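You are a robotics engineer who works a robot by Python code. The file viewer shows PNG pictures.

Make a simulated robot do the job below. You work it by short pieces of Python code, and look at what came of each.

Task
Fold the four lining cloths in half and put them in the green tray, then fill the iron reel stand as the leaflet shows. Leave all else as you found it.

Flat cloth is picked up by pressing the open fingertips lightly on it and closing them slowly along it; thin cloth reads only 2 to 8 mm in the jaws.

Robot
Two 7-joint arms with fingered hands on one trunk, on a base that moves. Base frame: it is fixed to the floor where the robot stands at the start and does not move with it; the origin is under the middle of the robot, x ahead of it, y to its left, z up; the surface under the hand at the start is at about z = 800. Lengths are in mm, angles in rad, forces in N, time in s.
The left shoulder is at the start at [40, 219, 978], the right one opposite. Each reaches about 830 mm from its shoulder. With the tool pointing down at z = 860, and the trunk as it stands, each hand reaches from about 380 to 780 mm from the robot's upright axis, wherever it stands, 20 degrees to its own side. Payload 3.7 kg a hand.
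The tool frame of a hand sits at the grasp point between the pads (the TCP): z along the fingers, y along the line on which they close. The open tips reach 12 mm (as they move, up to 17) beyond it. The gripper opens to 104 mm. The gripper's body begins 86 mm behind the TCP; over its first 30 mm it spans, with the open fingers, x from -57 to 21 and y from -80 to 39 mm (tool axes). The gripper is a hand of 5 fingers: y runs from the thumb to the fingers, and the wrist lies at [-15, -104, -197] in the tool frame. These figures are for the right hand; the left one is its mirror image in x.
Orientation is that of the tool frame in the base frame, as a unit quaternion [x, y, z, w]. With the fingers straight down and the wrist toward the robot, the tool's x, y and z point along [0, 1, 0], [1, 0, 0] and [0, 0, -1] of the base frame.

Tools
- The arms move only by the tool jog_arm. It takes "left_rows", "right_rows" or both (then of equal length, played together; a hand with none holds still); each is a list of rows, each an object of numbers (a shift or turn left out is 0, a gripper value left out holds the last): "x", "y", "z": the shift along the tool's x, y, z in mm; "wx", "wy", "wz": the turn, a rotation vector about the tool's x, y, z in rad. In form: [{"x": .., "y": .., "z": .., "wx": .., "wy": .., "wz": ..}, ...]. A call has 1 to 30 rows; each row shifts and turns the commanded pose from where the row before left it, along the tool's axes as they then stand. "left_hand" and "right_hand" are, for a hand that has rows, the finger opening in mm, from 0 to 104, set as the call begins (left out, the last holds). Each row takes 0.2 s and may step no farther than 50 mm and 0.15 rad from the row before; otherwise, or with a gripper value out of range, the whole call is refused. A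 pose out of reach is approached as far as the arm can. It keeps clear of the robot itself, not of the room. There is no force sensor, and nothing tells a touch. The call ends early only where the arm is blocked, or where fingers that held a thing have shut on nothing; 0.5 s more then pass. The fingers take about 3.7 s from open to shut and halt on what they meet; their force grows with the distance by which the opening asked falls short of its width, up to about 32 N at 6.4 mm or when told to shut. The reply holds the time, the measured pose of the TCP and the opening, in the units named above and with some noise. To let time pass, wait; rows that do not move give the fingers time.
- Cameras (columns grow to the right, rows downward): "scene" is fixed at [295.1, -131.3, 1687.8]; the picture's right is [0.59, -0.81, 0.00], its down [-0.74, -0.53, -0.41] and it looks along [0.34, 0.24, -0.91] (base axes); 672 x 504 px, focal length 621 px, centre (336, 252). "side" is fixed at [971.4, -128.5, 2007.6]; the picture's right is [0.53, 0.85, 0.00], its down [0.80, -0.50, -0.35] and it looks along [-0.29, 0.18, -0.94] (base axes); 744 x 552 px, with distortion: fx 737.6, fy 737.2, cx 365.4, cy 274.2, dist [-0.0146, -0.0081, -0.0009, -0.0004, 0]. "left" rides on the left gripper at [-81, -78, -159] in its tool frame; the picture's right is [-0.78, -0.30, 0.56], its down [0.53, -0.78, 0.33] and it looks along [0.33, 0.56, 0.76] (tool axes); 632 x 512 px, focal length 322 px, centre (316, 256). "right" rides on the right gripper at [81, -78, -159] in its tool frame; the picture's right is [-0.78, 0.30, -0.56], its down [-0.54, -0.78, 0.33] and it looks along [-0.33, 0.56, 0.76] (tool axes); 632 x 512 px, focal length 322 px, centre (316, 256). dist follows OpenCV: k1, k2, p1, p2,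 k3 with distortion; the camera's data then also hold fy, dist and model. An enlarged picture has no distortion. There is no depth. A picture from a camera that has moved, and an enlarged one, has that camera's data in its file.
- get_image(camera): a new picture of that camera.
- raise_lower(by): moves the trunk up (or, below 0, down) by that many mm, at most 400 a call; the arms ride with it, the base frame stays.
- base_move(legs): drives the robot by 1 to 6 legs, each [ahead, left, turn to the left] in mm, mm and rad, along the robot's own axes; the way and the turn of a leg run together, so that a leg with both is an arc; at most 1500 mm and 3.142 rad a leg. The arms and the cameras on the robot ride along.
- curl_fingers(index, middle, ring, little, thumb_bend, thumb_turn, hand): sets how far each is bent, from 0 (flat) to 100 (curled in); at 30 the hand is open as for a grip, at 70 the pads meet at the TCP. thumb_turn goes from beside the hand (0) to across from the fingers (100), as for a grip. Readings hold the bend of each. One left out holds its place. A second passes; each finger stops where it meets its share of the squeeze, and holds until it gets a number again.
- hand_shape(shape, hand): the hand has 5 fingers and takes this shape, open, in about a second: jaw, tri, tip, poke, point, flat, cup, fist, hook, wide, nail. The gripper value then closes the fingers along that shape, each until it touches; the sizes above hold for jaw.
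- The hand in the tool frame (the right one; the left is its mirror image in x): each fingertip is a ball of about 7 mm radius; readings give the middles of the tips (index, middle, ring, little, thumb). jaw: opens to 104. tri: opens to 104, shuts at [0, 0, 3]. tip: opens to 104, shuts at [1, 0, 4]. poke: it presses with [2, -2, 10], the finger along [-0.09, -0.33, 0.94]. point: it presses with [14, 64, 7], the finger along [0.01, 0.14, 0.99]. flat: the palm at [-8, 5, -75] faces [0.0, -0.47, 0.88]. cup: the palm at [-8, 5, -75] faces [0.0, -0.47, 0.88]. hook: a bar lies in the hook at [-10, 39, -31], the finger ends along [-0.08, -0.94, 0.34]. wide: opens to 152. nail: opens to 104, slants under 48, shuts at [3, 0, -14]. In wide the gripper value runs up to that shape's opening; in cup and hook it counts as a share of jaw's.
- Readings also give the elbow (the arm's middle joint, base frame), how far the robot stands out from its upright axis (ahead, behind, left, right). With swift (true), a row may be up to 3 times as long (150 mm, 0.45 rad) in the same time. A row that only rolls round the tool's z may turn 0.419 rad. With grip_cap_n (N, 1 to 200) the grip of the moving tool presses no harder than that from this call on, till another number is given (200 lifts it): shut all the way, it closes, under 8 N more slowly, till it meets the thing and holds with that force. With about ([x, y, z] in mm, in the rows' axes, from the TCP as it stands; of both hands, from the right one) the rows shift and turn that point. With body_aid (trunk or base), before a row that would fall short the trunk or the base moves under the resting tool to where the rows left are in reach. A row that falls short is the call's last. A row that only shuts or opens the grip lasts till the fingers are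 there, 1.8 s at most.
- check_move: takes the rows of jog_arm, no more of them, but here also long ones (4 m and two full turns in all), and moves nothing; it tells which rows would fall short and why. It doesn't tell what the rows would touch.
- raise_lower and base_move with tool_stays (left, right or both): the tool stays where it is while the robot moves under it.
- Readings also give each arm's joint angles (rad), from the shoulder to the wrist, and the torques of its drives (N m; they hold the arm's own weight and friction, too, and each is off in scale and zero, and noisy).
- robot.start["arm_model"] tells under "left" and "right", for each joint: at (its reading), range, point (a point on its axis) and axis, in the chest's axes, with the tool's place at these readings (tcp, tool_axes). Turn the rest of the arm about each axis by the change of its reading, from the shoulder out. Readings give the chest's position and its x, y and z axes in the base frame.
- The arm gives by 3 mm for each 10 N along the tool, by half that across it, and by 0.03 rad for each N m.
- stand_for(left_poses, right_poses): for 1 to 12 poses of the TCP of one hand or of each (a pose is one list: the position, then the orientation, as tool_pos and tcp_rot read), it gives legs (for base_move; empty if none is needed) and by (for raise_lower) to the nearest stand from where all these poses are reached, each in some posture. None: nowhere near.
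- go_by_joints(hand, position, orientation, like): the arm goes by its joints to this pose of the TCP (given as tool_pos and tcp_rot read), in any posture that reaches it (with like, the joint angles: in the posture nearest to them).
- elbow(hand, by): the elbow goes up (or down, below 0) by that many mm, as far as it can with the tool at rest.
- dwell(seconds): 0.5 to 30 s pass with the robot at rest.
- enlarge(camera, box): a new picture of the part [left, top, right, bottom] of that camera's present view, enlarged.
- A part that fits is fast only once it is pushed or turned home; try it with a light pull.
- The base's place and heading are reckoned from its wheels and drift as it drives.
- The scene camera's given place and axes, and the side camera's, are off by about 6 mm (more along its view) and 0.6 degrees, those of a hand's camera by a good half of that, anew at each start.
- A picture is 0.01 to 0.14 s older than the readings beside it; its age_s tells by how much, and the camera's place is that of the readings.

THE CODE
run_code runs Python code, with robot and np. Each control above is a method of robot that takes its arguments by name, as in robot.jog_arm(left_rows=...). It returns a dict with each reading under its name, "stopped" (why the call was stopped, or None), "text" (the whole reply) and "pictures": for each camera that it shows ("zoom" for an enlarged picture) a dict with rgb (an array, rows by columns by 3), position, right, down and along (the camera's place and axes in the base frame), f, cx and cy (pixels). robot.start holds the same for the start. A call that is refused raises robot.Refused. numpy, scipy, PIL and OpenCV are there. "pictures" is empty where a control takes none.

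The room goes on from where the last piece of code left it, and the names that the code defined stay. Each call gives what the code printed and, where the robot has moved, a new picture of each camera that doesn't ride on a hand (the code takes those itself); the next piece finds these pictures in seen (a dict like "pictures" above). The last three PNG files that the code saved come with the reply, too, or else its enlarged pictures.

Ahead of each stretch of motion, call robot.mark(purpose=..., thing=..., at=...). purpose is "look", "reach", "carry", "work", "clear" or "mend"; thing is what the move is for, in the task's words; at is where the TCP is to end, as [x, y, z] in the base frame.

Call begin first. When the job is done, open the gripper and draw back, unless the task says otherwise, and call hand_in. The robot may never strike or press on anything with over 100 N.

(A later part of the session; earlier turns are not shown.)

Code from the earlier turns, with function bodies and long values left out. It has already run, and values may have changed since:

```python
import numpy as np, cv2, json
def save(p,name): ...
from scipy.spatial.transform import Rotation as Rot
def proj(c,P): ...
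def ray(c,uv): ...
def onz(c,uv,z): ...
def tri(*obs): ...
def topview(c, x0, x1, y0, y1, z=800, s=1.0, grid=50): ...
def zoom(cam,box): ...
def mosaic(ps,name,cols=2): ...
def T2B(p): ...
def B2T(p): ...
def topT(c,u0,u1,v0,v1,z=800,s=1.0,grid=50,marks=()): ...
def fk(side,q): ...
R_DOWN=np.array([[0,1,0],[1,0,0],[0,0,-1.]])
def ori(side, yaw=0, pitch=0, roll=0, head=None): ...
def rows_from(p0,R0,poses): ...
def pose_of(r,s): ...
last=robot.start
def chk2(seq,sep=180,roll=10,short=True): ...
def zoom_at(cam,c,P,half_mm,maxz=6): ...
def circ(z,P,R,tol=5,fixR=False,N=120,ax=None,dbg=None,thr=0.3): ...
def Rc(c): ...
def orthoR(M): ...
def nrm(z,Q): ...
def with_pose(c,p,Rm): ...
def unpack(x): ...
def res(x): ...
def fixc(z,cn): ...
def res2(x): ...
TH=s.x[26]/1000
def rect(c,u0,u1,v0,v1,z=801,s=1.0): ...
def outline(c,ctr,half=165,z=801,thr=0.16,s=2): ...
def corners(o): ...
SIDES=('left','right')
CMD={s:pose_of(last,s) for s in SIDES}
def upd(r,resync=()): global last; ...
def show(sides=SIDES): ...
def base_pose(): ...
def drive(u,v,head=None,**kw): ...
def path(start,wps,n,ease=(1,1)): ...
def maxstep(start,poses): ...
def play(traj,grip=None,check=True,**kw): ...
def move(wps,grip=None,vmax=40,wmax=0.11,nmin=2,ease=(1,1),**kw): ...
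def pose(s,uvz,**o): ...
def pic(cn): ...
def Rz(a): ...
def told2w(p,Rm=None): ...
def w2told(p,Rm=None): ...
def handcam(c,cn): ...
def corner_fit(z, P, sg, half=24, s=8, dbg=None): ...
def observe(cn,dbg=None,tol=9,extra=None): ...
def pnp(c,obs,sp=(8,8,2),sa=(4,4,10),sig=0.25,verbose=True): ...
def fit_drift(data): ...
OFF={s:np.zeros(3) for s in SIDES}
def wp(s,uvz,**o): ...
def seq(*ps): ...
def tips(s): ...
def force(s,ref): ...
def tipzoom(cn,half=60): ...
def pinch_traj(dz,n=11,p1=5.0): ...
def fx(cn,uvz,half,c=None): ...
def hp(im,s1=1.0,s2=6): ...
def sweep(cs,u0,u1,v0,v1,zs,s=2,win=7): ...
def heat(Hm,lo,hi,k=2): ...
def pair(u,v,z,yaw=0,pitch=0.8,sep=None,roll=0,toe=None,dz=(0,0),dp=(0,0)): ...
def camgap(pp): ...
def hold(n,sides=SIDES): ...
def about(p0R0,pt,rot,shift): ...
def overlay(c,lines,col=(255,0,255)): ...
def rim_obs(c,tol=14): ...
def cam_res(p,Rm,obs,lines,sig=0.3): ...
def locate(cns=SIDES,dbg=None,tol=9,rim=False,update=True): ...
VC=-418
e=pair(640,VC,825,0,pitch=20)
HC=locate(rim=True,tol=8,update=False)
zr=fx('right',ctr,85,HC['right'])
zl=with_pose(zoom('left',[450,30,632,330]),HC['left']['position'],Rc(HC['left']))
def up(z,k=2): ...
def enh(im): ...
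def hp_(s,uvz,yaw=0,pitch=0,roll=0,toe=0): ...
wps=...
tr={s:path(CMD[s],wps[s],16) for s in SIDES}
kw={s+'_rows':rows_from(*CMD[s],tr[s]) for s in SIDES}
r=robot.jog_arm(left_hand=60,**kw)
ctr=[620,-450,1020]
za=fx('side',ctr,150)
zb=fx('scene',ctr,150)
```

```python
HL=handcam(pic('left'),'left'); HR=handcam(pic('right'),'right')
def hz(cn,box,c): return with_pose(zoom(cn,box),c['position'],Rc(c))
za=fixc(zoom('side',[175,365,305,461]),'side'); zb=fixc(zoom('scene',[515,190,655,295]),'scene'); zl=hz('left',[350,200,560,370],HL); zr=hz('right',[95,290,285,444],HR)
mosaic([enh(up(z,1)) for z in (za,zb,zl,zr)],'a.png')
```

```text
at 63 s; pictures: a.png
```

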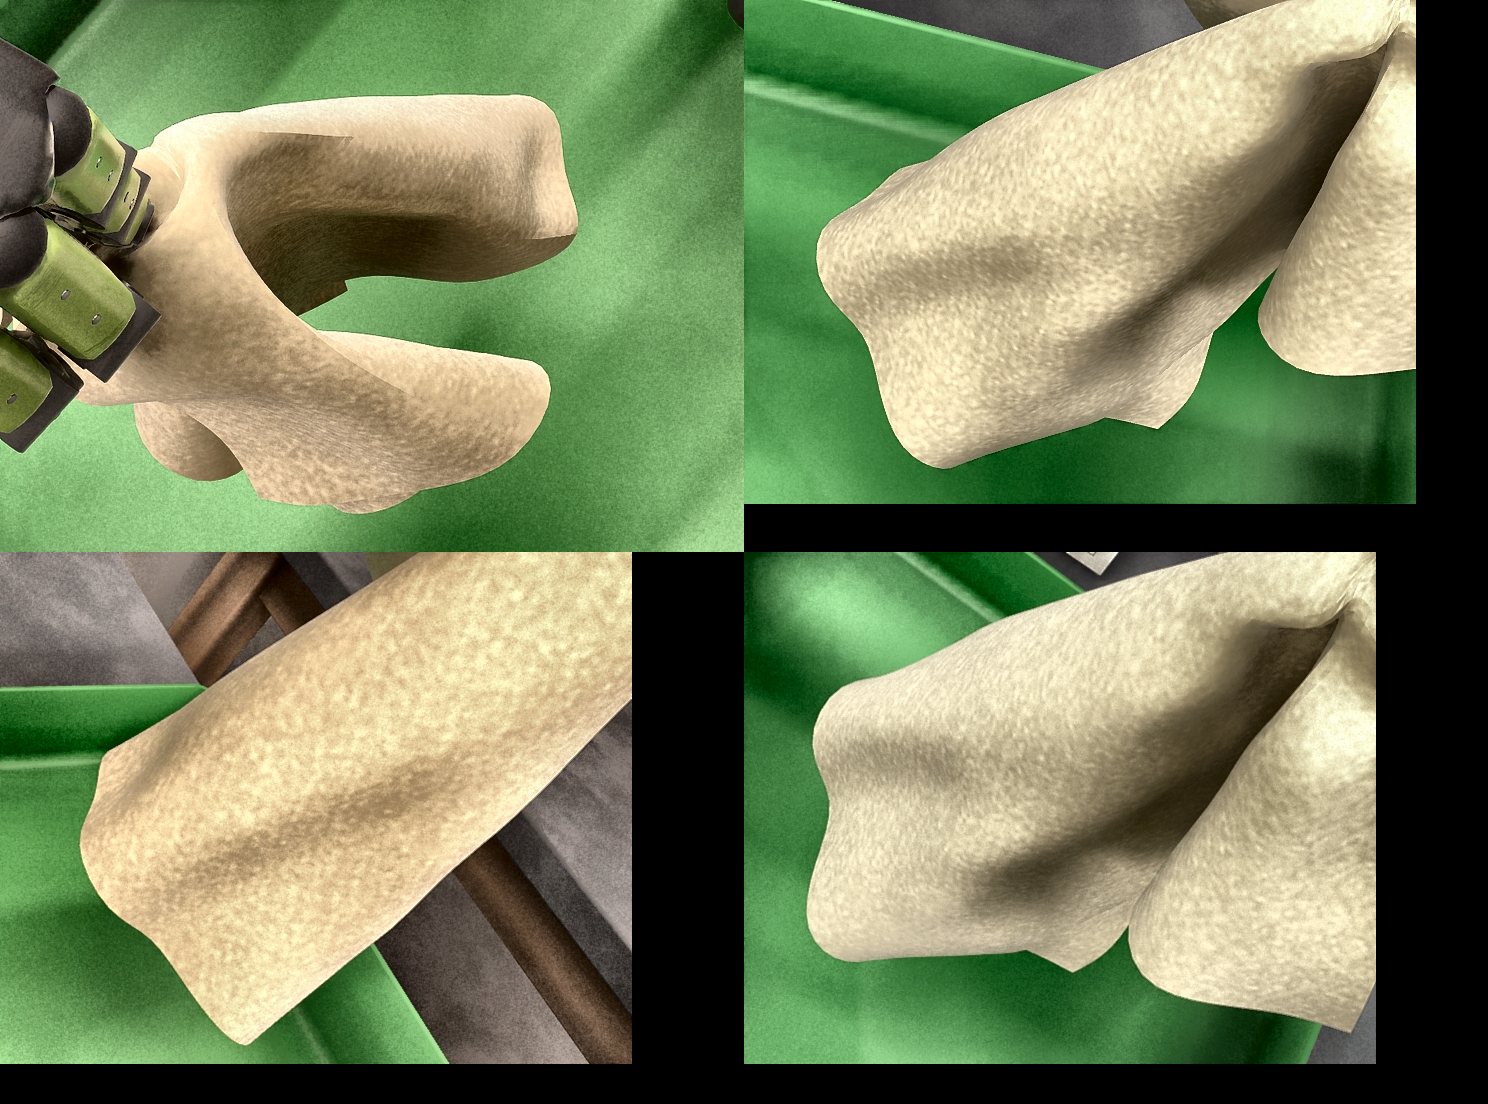

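```python
E={'NL':((zb,(414,428)),(zr,(329,419))),'B':((zb,(196,467)),(zl,(243,492))),'dip':((zb,(118,330)),(zl,(150,383)),(zr,(85,255))),
   'A':((zb,(73,255)),(zl,(82,298)),(zr,(70,190)),(za,(535,97))),'C':((zl,(104,203)),(za,(578,225))),'NRc':((zr,(607,480)),)}
EP={}
for k,o in E.items():
    if len(o)>1: Q,e=tri(*o); EP[k]=B2T(Q); print(k,EP[k],e)
pin=B2T(told2w(pose_of(last,'right')[0]+pose_of(last,'right')[1]@[0,-3,8])); print('pinch',pin)
for k in EP: print(k,np.linalg.norm(EP[k]-pin))
for z in (895,905,915,930): q=B2T(onz(za,(347,292),z)); print('FL?',q,np.linalg.norm(q-pin))
print([B2T(onz(za,uv,925)) for uv in ((578,225),(540,260),(480,281),(420,279),(370,276))])
ks=['NL','B','dip','A','C']; print([np.linalg.norm(EP[a]-EP[b]) for a,b in zip(ks,ks[1:])])
```

```text
NL [ 614.6 -460.8  955.1] [0.1, 0.1]
B [ 590.8 -409.4  942.3] [2.0, 2.0]
dip [ 613.4 -378.7  963.2] [2.3, 0.8, 1.6]
A [ 626.8 -362.2  972.4] [2.2, 5.1, 7.4, 1.2]
C [ 656.5 -378.6  976.5] [0.0, 0.0]
pinch [ 618.6 -450.3 1153.3]
NL 198.5309033340471
B 216.69445546902557
dip 203.20485683207895
A 201.37574517037248
C 194.5503504153982
FL? [ 603.6 -424.3  895. ] 260.0335581902418
FL? [ 606.  -424.5  905. ] 249.95137987626012
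FL? [ 608.4 -424.7  915. ] 239.8867668356798
FL? [ 612.  -424.9  930. ] 224.82794134928722
[array([ 645.7, -375.4,  925. ]), array([ 644. , -388.1,  925. ]), array([ 635.5, -401.7,  925. ]), array([ 623.2, -410.8,  925. ]), array([ 612.7, -418.2,  925. ])]
[np.float64(58.00567606884622), np.float64(43.46186499017577), np.float64(23.158695576467853), np.float64(34.1174838158388)]
at 63 s; pictures: none, as the robot has not moved
```

```python
tgt=hp_('left',[630,-385,994],roll=65)
robot.mark(purpose='mend',thing='cream lining cloth',at=tgt[0].tolist())
r=move({'left':[hp_('left',[630,-345,1003],roll=64),tgt]},grip=70,vmax=18); show(('left',))
za=fx('side',[625,-390,990],70); zb=fx('scene',[625,-390,990],70); mosaic([za,zb,tipzoom('left',80),pic('right')],'a.png')
```

```text
left T [ 625.5 -381.2  992.8] err [-0.5  0.2  0.3] rot mrad [ 1.9  5.1 -3.5] grip 69.5 elbowT [365.3   1.5 914.2]
   q [1.22, 0.785, -0.815, 1.885, 1.358, -0.897, 1.396] tq [14.45, 1.77, 7.85, 0.45, -0.19, 1.2, 0.06]
t 64.4 base T [  98.5 -430.9    0. ] 0.331 chest [ 100.1 -429.6  981.5]
at 64 s; pictures: scene, side, a.png
```

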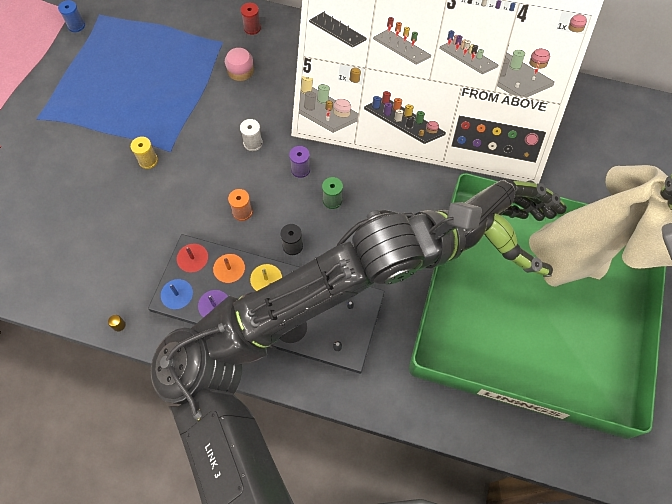

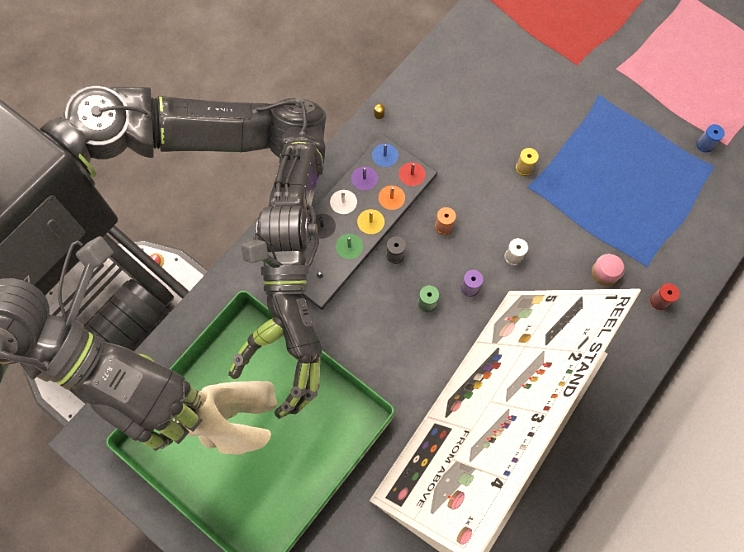

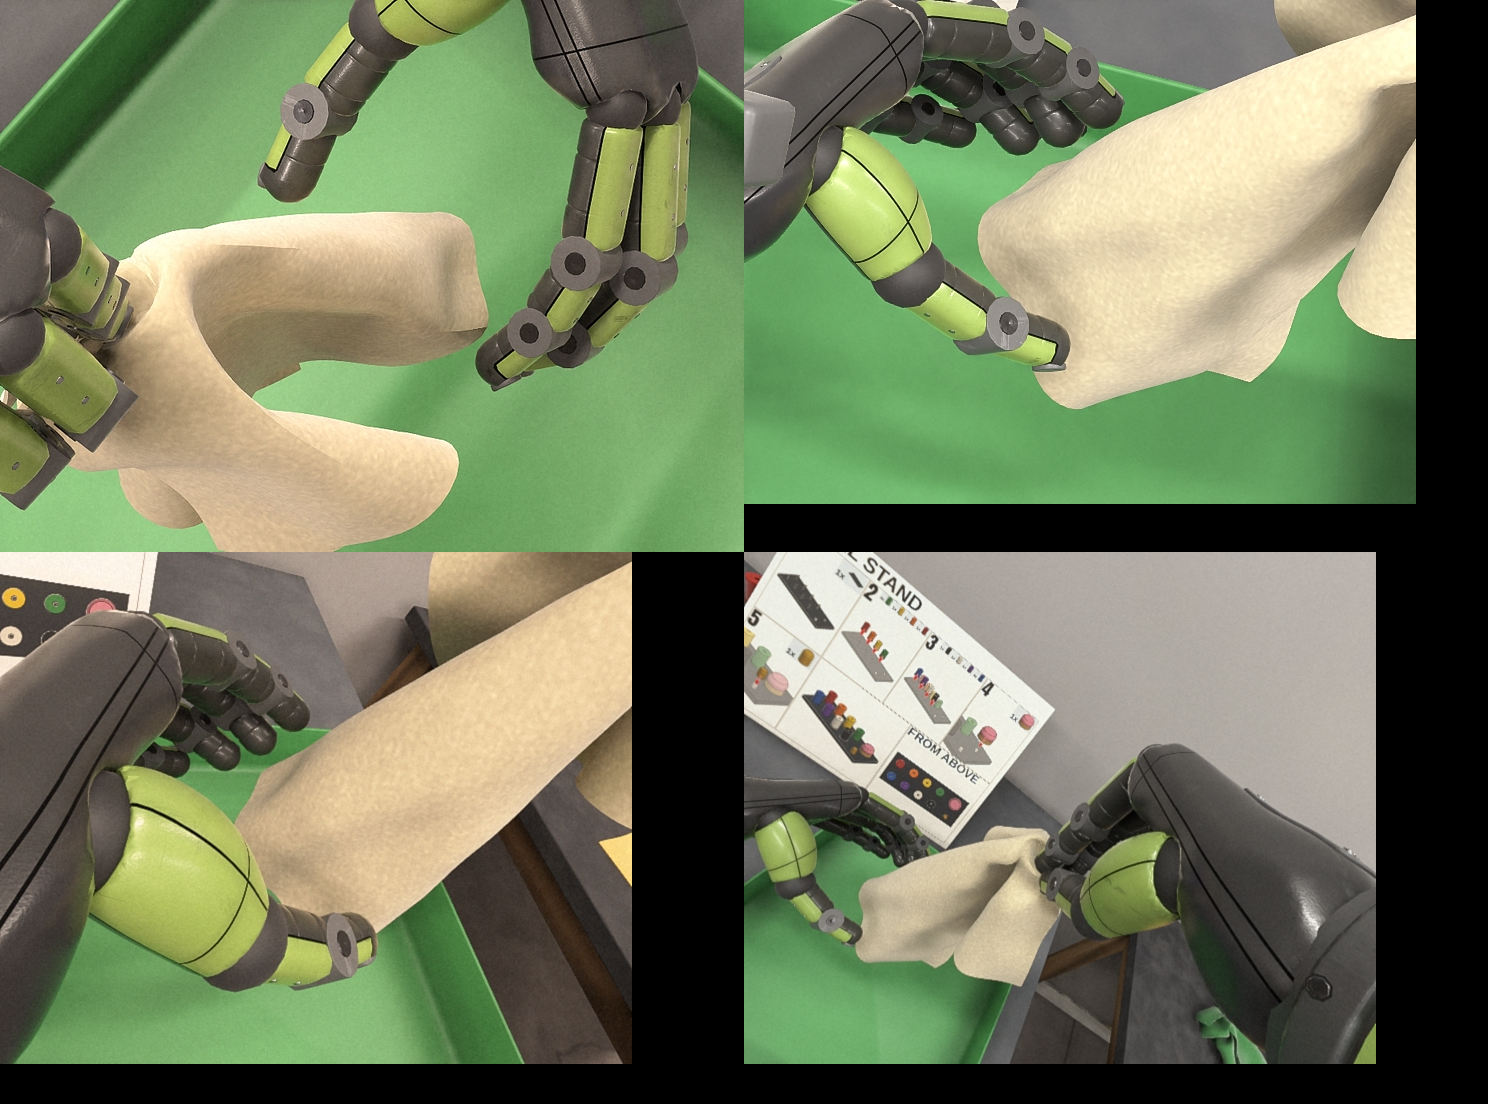

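```python
HL=handcam(pic('left'),'left'); HR=handcam(pic('right'),'right')
cs=[fx('left',[625,-390,1000],55,HL),fx('scene',[625,-390,1000],55),fx('right',[625,-390,1000],55,HR)]
def rectV(c,v,s=3):
    zz=1050-np.arange(90*s)/s; uu=585+np.arange(90*s)/s; Zg,Ug=np.meshgrid(zz,uu,indexing='ij')
    uv=proj(c,T2B(np.stack([Ug,np.full_like(Ug,v),Zg],-1))).astype(np.float32)-0.5
    return cv2.remap(np.asarray(c['rgb']).astype(np.uint8),uv[...,0],uv[...,1],cv2.INTER_LINEAR)
vs=np.arange(-425,-355,0.5); sc=[]
for v in vs:
    H=[hp(rectV(c,v),1.2,6) for c in cs]; sc.append(cv2.GaussianBlur(H[0]*H[1]+H[1]*H[2]+H[0]*H[2],(0,0),9))
sc=np.array(sc); Vm=vs[sc.argmax(0)]
for z in (1030,1010,995,980): print(z,[(u,float(Vm[(1050-z)*3,(u-585)*3]),round(float(sc.max(0)[(1050-z)*3,(u-585)*3]),1)) for u in range(600,660,7)])
mosaic([heat(Vm,-425,-355),heat(sc.max(0),0,2)],'a.png'); print(tips('left'))
```

```text
1030 [(600, -422.5, 1.5), (607, -396.5, 1.4), (614, -419.0, 0.7), (621, -419.5, 0.8), (628, -358.0, 1.6), (635, -367.5, 1.3), (642, -380.0, 1.3), (649, -373.5, 0.6), (656, -380.5, 0.7)]
1010 [(600, -425.0, 0.5), (607, -393.0, 0.7), (614, -396.5, 0.9), (621, -425.0, 0.7), (628, -359.5, 0.6), (635, -389.5, 0.8), (642, -358.5, 1.7), (649, -378.5, 0.6), (656, -412.5, 0.6)]
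995 [(600, -415.0, 0.7), (607, -389.5, 0.7), (614, -420.5, 0.7), (621, -377.5, 0.6), (628, -362.5, 0.9), (635, -376.0, 0.7), (642, -412.5, 0.6), (649, -366.5, 1.1), (656, -367.0, 1.4)]
980 [(600, -376.5, 1.2), (607, -419.0, 0.8), (614, -375.0, 0.7), (621, -390.0, 0.9), (628, -380.0, 0.9), (635, -361.5, 1.2), (642, -363.5, 1.3), (649, -418.5, 0.6), (656, -419.0, 0.8)]
[[ 671.6 -391.6  997.8]
 [ 672.1 -383.7  982.2]
 [ 672.4 -373.   969.1]
 [ 672.4 -355.1  960.7]
 [ 586.5 -386.8  992.2]]
at 64 s; pictures: a.png
```

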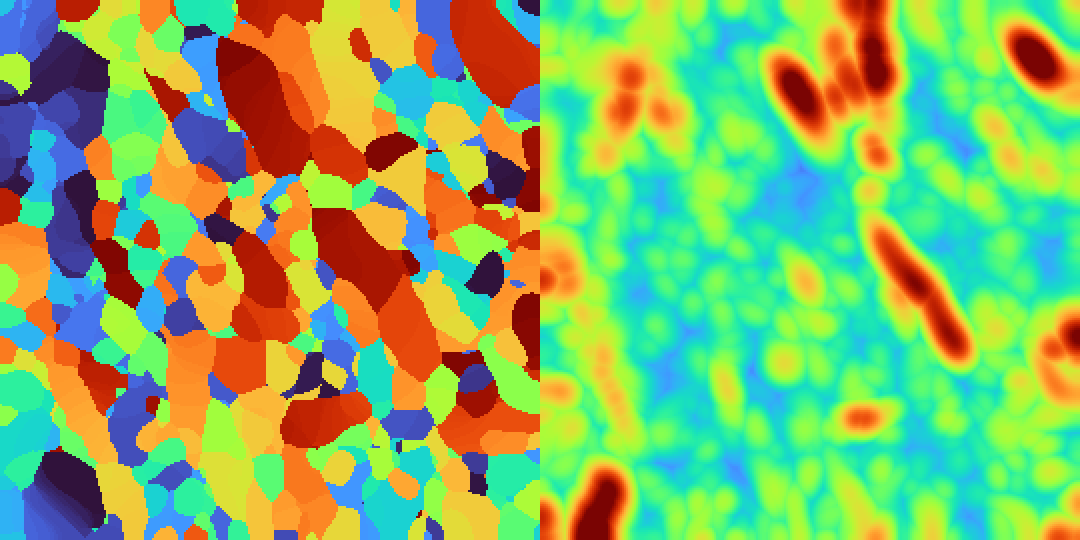

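```python
tgt=hp_('left',[630,-389,993],roll=65)
robot.mark(purpose='mend',thing='cream lining cloth',at=tgt[0].tolist())
r=play({'left':path(CMD['left'],[tgt],2)+[tgt]*12},grip=0,grip_cap_n=8); show(('left',))
for s in SIDES: print(s,last[s+'_fingertips'],last[s+'_bend'])
za=fx('side',[625,-390,990],70); zb=fx('scene',[625,-390,990],70); mosaic([za,zb,tipzoom('left',60),pic('right')],'a.png')
```

```text
left T [ 625.6 -385.1  992.3] err [-0.4  0.2  0.8] rot mrad [ 1.9  5.1 -3.5] grip 0.0 elbowT [366.8  -0.2 914.1]
   q [1.222, 0.775, -0.82, 1.885, 1.344, -0.897, 1.408] tq [14.54, 1.64, 7.73, 0.99, -0.09, 1.09, 0.06]
t 67.6 base T [  98.5 -430.9    0. ] 0.331 chest [ 100.1 -429.6  981.5]
left [[-6.8, 4.7, 5.7], [11.8, 2.2, 4.3], [27.5, 0.0, 0.7], [43.0, 2.8, -12.4], [0.3, -8.3, 4.5]] [69.0, 71.0, 71.0, 72.0, 70.0, 100.0]
right [[6.2, -0.2, 3.3], [-11.6, 1.2, 4.7], [-27.9, -0.1, -0.8], [-41.4, 1.5, -11.9], [-1.0, -8.0, 1.6]] [71.0, 71.0, 72.0, 72.0, 66.0, 100.0]
at 68 s; pictures: scene, side, a.png
```

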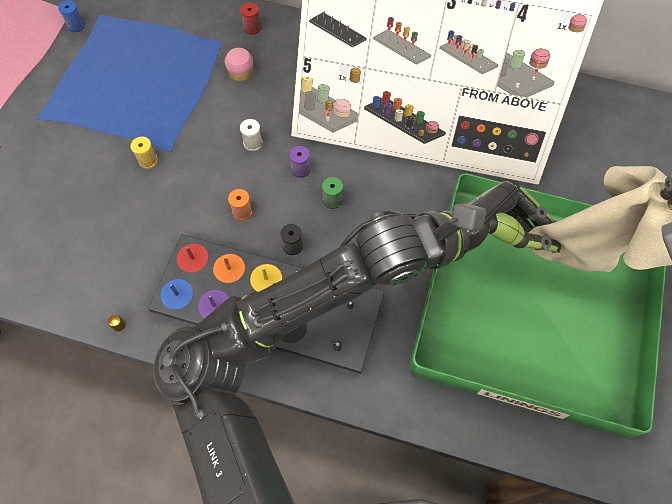

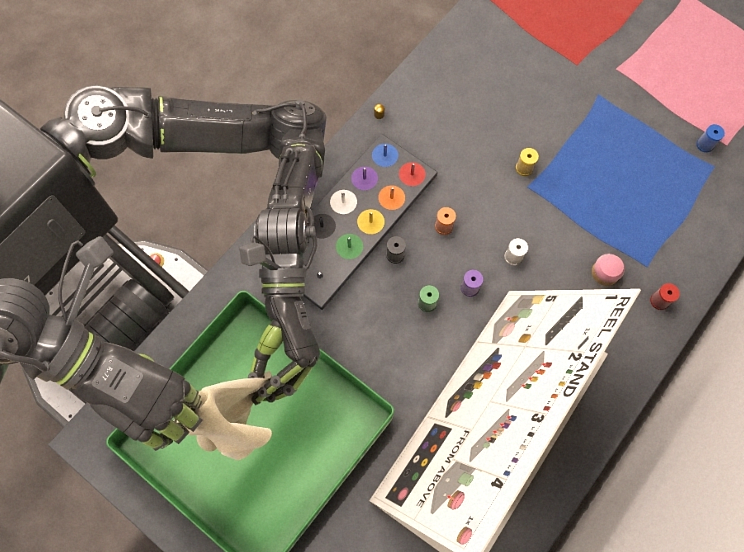

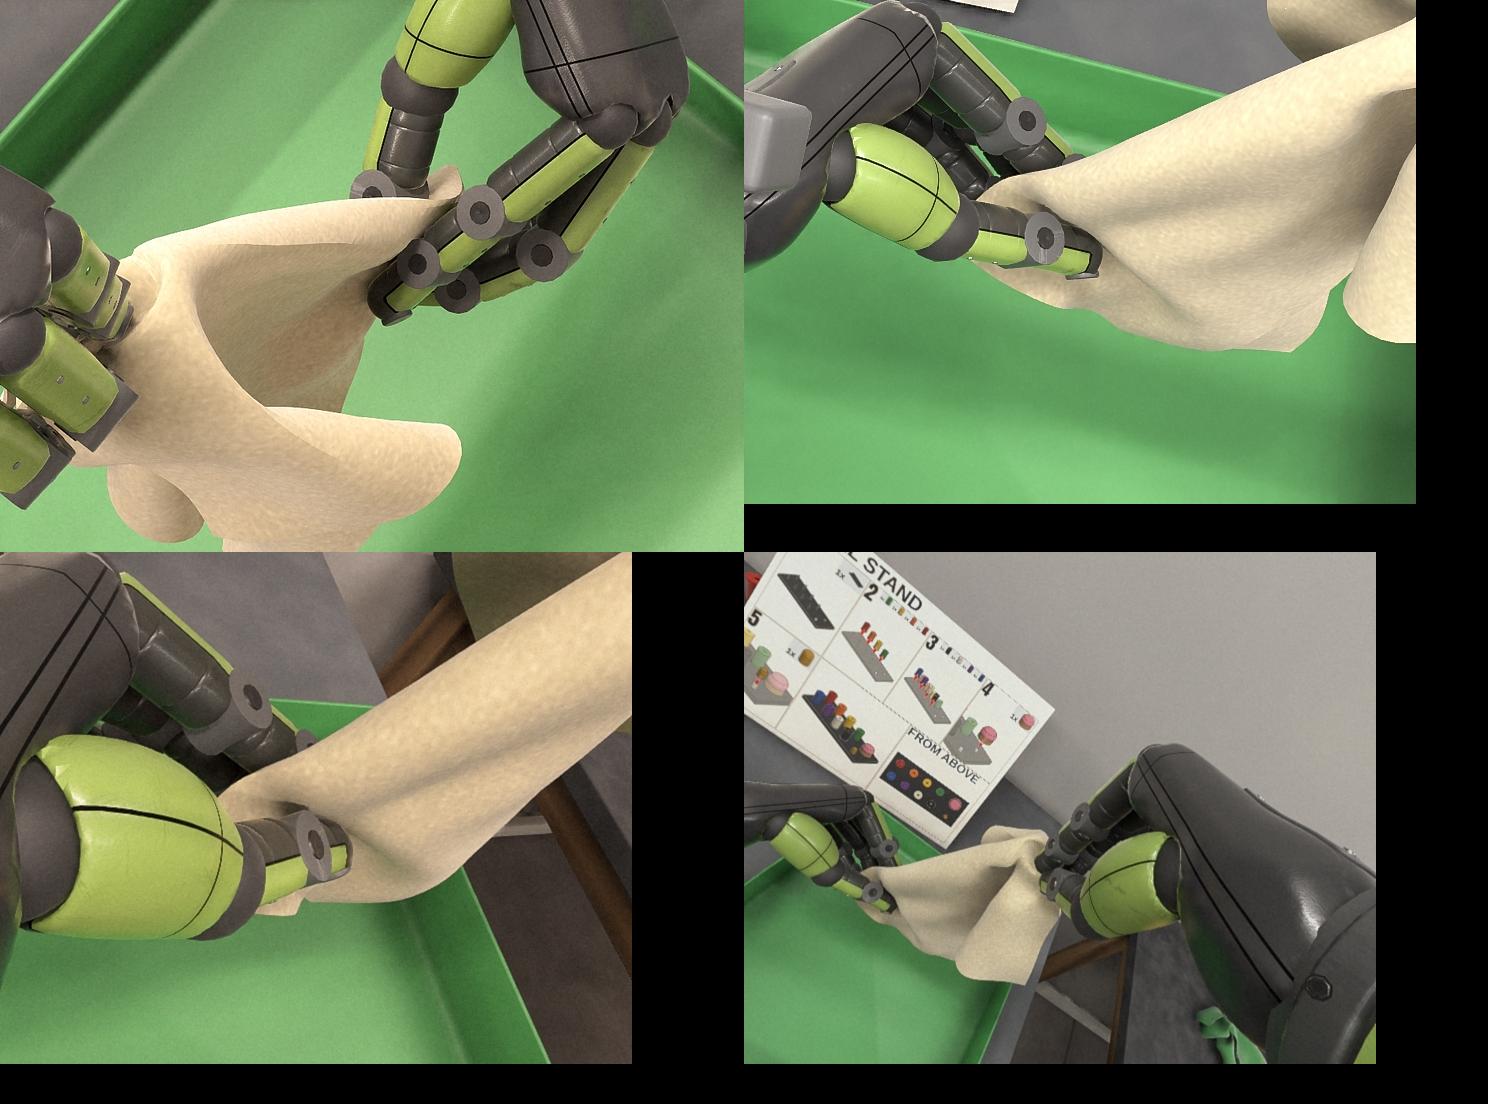

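```python
def wpos(s): return B2T(told2w(CMD[s][0]))+OFF[s]
pl,pr=wpos('left'),wpos('right'); print(pl,pr,np.linalg.norm(pl-pr))
m0=(pl+pr)/2; d0=pl-pr; L_0=np.linalg.norm(d0); ph0=np.arctan2(d0[1],-d0[2])
def ss(n):
    k=(np.arange(n)+0.5)/n; w=np.sin(np.clip(k/0.3,0,1)*np.pi/2)*np.sin(np.clip((1-k)/0.3,0,1)*np.pi/2); return np.cumsum(w)/w.sum()
tr={'left':[],'right':[]}
for t in ss(16):
    ph=ph0+(np.radians(84)-ph0)*t; Ln=L_0+(185-L_0)*t; m=m0+(np.array([680,-419,990])-m0)*t
    d=np.array([d0[0]*(1-t),Ln*np.sin(ph),-Ln*np.cos(ph)])
    tr['left'].append(hp_('left',m+d/2,roll=65-61*t,toe=10*t,pitch=5*t)); tr['right'].append(hp_('right',m-d/2,roll=5-t,toe=10,pitch=15-10*t))
print([maxstep(CMD[s],tr[s]) for s in SIDES],min(camgap({s:tr[s][i] for s in SIDES}) for i in range(16)))
robot.mark(purpose='carry',thing='cream lining cloth',at=tr['right'][-1][0].tolist())
r=play(tr); show()
for s in SIDES: print(s,last[s+'_fingertips'],last[s+'_bend'])
za=fx('side',[680,-420,930],150); zb=fx('scene',[680,-420,930],150); HL=handcam(pic('left'),'left'); HR=handcam(pic('right'),'right'); mosaic([za,zb,HL,HR],'a.png')
```

```text
[ 630. -389.  993.] [ 620. -450. 1160.] 178.07301873108096
[(np.float64(8.273053837757056), np.float64(0.08712351015785842)), (np.float64(15.458012762610693), np.float64(0.013987055416641301))] 73.09695603145362
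left T [ 676.  -323.7  979.2] err [-0.4  0.1  0.4] rot mrad [-6.1 -1.1  5.8] grip 0.0 elbowT [ 414.9  -59.3 1027.1]
   q [1.696, 0.562, -1.152, 1.573, 1.168, -1.501, 0.792] tq [16.17, 0.68, 7.67, 0.16, -0.57, 0.5, 0.04]
right T [ 674.2 -507.7 1001.8] err [-0.9  0.1  0.1] rot mrad [ 1.2 -2.2  0.4] grip 0.0 elbowT [ 415.9 -780.8 1064. ]
   q [1.829, 0.483, -1.276, 1.504, 1.241, -1.466, 0.852] tq [16.35, -1.39, 5.99, -0.24, -0.71, 0.43, 0.06]
t 72.4 base T [  98.5 -430.9    0. ] 0.331 chest [ 100.6 -430.3  983.7]
left [[-6.3, 4.5, 5.3], [11.8, 2.2, 4.3], [27.5, 0.0, 0.7], [43.0, 2.8, -12.4], [0.3, -8.3, 4.5]] [67.0, 71.0, 71.0, 72.0, 70.0, 100.0]
right [[6.2, -0.2, 3.3], [-11.6, 1.2, 4.7], [-27.9, -0.1, -0.8], [-41.4, 1.5, -11.9], [-1.0, -8.0, 1.6]] [71.0, 71.0, 72.0, 72.0, 66.0, 100.0]
at 73 s; pictures: scene, side, a.png
```

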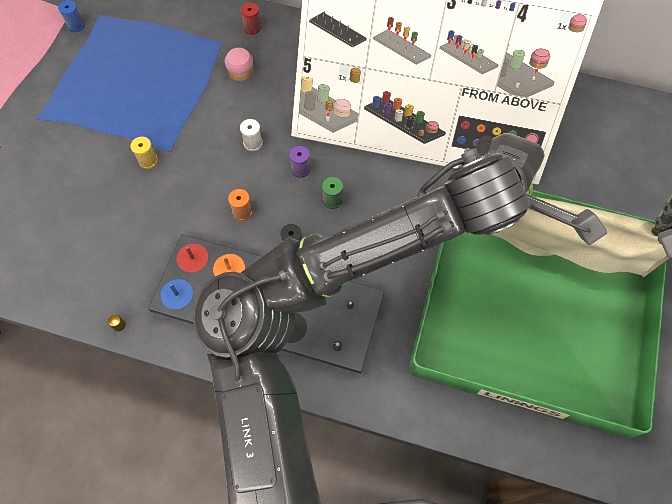

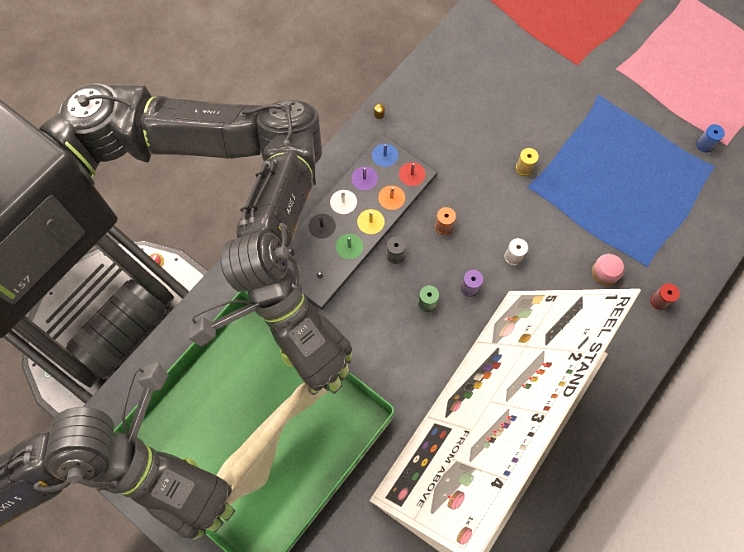

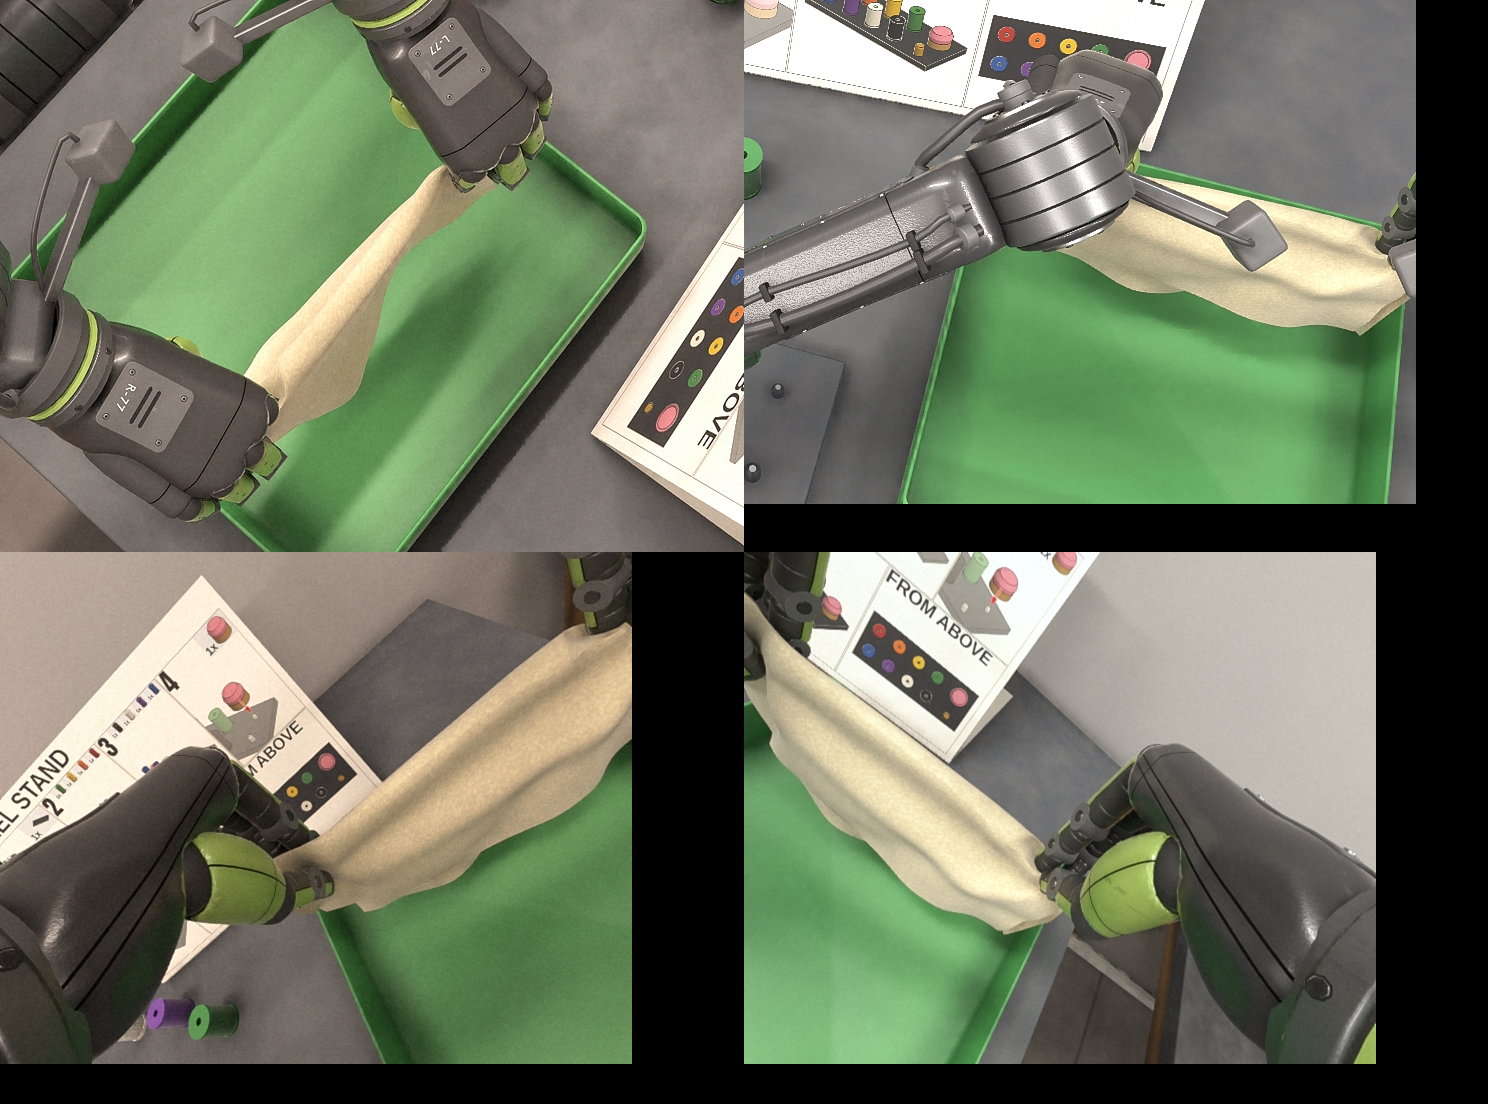

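```python
zl=hz('left',[290,300,420,405],HL); zr=hz('right',[205,310,335,415],HR); zb=fixc(zoom('scene',[590,220,672,300]),'scene'); zl2=hz('left',[400,160,632,350],HL)
mosaic([enh(up(z,1)) for z in (zl,zr,zb,zl2)],'a.png')
for z in (880,890,900): print(B2T(onz(HL,(362,358),z)),B2T(onz(HR,(259,381),z)))
```

```text
[ 687.4 -307.8  880. ] [ 673.2 -539.9  880. ]
[ 682.9 -310.6  890. ] [ 669.5 -536.9  890. ]
[ 678.5 -313.5  900. ] [ 665.9 -533.9  900. ]
at 73 s; pictures: a.png
```

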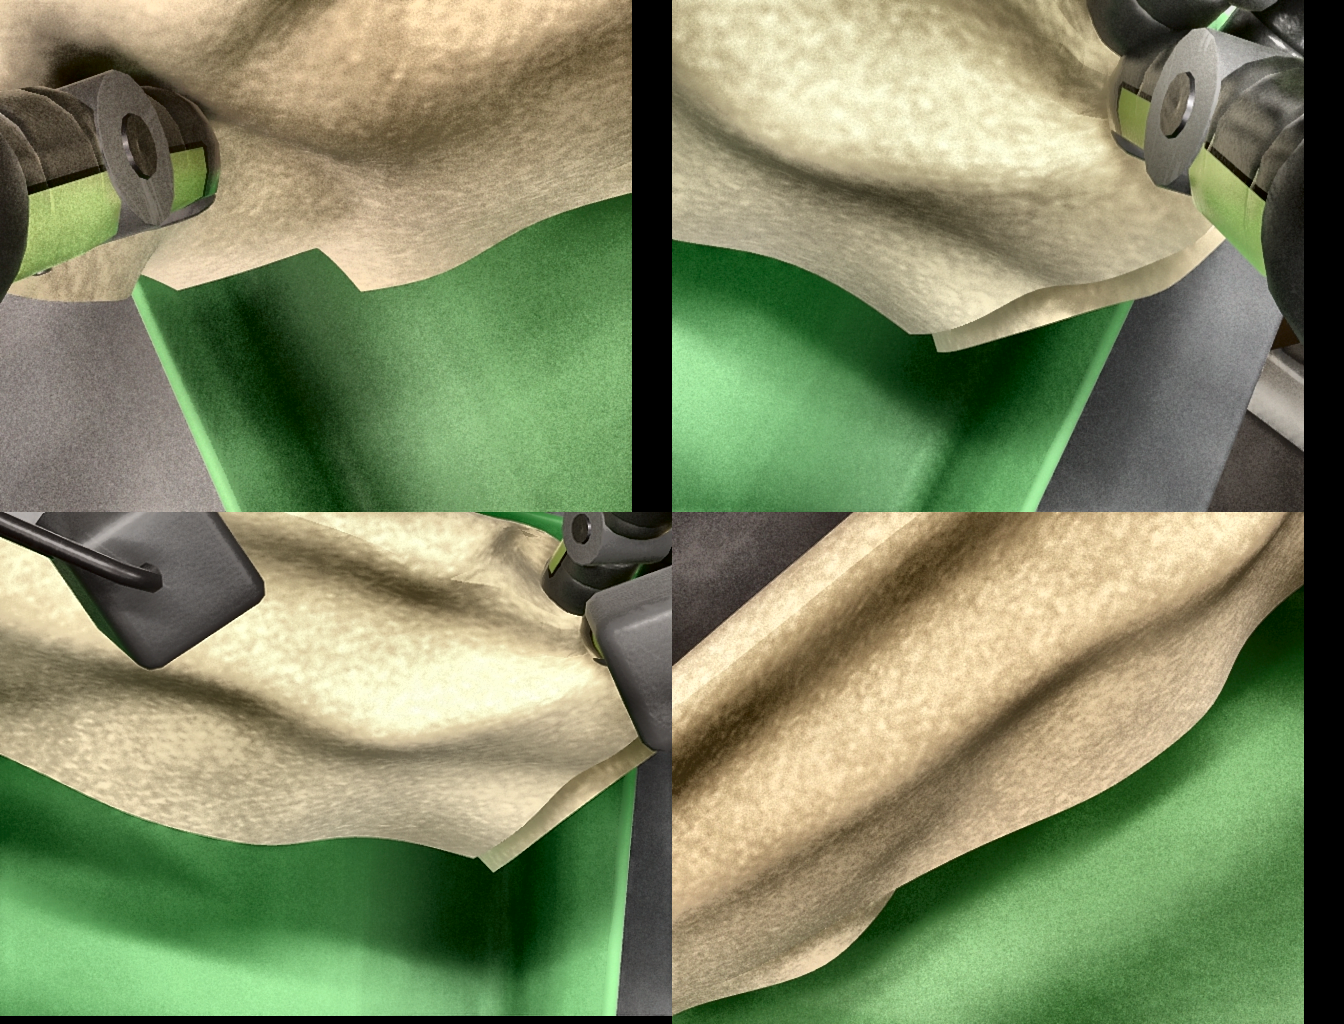

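```python
zr2=hz('right',[0,40,220,320],HR); zs=fx('side',[680,-330,930],60)
I=enh(up(zr2,1)); I2=enh(up(zs,1))
for uv,col in (((178,290),(255,0,0)),((362,291),(0,0,255))):
    for z in range(870,960,10):
        Q=onz(zl,uv,z)
        for im,c in ((I,zr2),(I2,zs)):
            q=proj(c,Q); cv2.circle(im,(int(q[0]),int(q[1])),2,col,-1); cv2.putText(im,str(z),(int(q[0])+4,int(q[1])),0,0.3,col)
    print([B2T(onz(zl,uv,z)) for z in (890,910,930)])
mosaic([cv2.resize(I,None,fx=1.4,fy=1.4),cv2.resize(I2,None,fx=1.3,fy=1.3)],'a.png')
```

```text
[array([ 700.4, -282.3,  890. ]), array([ 690.1, -290.4,  910. ]), array([ 679.8, -298.4,  930. ])]
[array([ 680.6, -311.7,  890. ]), array([ 671.9, -317.4,  910. ]), array([ 663.3, -323. ,  930. ])]
at 73 s; pictures: a.png
```

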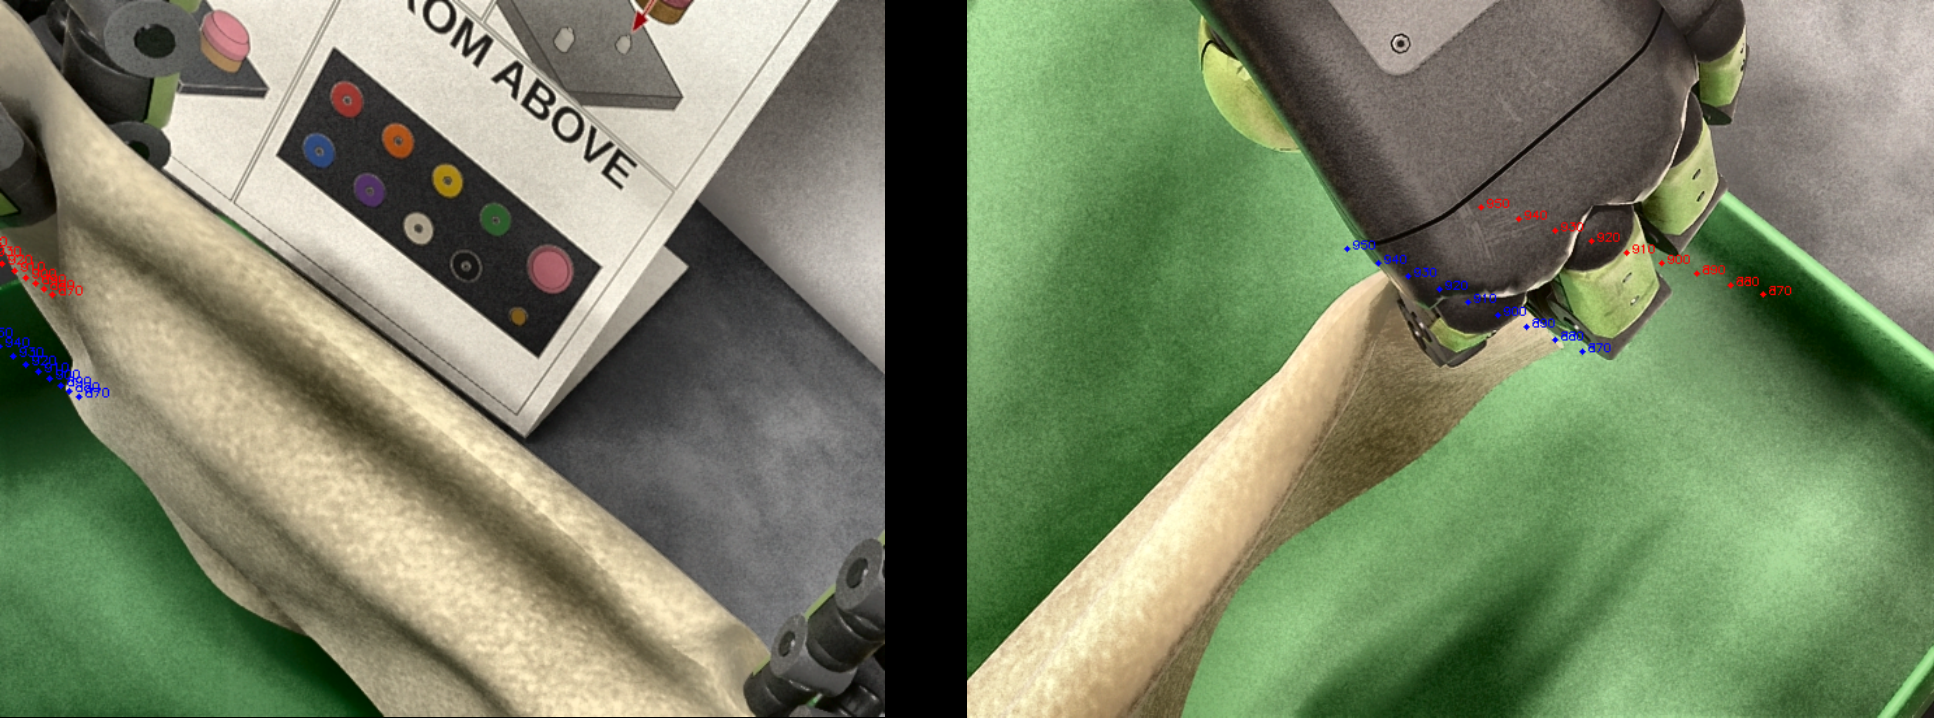

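```python
def pr2(u,z,pitch,du=0,dz=0,v=-419,sep=185,roll=3,toe=10):
    return {'left':hp_('left',[u+du,v+sep/2,z+dz],pitch=pitch,roll=roll,toe=toe),'right':hp_('right',[u,v-sep/2,z],pitch=pitch,roll=roll,toe=toe)}
a=pr2(492,932,2,dz=-14); e=pr2(603,821,-12,du=-12)
robot.mark(purpose='carry',thing='cream lining cloth',at=e['right'][0].tolist())
t1={s:path(CMD[s],[pr2(560,975,4,dz=-16)[s],pr2(500,948,2,dz=-14)[s],a[s]],14,ease=(1,1.4)) for s in SIDES}
t2={s:path(a[s],[pr2(512,905,0,dz=-12,du=-1)[s],pr2(555,860,-5,dz=-7,du=-6)[s],pr2(588,832,-10,dz=-2,du=-11)[s],e[s]],15,ease=(0.5,1)) for s in SIDES}
tr={s:t1[s]+t2[s] for s in SIDES}
print([maxstep(CMD[s],tr[s]) for s in SIDES],min(camgap({s:tr[s][i] for s in SIDES}) for i in range(29)))
r=play(tr); show()
for s in SIDES: print(s,last[s+'_fingertips'],last[s+'_bend'])
za=fx('side',[560,-420,810],150); zb=fx('scene',[560,-420,810],150); HL=handcam(pic('left'),'left'); HR=handcam(pic('right'),'right'); mosaic([za,zb,HL,HR],'a.png')
```

```text
[(np.float64(21.12241967624834), np.float64(0.028443261589705383)), (np.float64(21.183138722344673), np.float64(0.02665687124016419))] 65.4953675039367
left T [ 586.4 -322.5  820.1] err [-1.   0.1  0.6] rot mrad [-1.5 -3.8 -0.3] grip 0.0 elbowT [396.7 -26.6 956.1]
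   q [1.445, 0.682, -1.241, 1.862, 1.216, -1.513, 0.979] tq [16.06, 0.76, 7.85, 0.23, -0.4, 0.09, 0.05]
right T [ 597.1 -507.7  823.4] err [-1.  -0.   0.4] rot mrad [ 2.7 -2.   1.8] grip 0.0 elbowT [ 411.5 -811.2  985.1]
   q [1.567, 0.592, -1.391, 1.782, 1.264, -1.438, 1.047] tq [15.63, -0.48, 5.91, 0.51, -0.51, 0.21, 0.03]
t 78.7 base T [  98.5 -430.9    0. ] 0.331 chest [ 100.2 -430.1  981.9]
left [[-6.3, 4.5, 5.3], [11.8, 2.2, 4.3], [27.5, 0.0, 0.7], [43.0, 2.8, -12.4], [0.3, -8.3, 4.5]] [67.0, 71.0, 71.0, 72.0, 70.0, 100.0]
right [[6.2, -0.2, 3.3], [-11.6, 1.2, 4.7], [-27.9, -0.1, -0.8], [-41.4, 1.5, -11.9], [-0.8, -6.8, 1.0]] [71.0, 71.0, 72.0, 72.0, 67.0, 100.0]
at 79 s; pictures: scene, side, a.png
```

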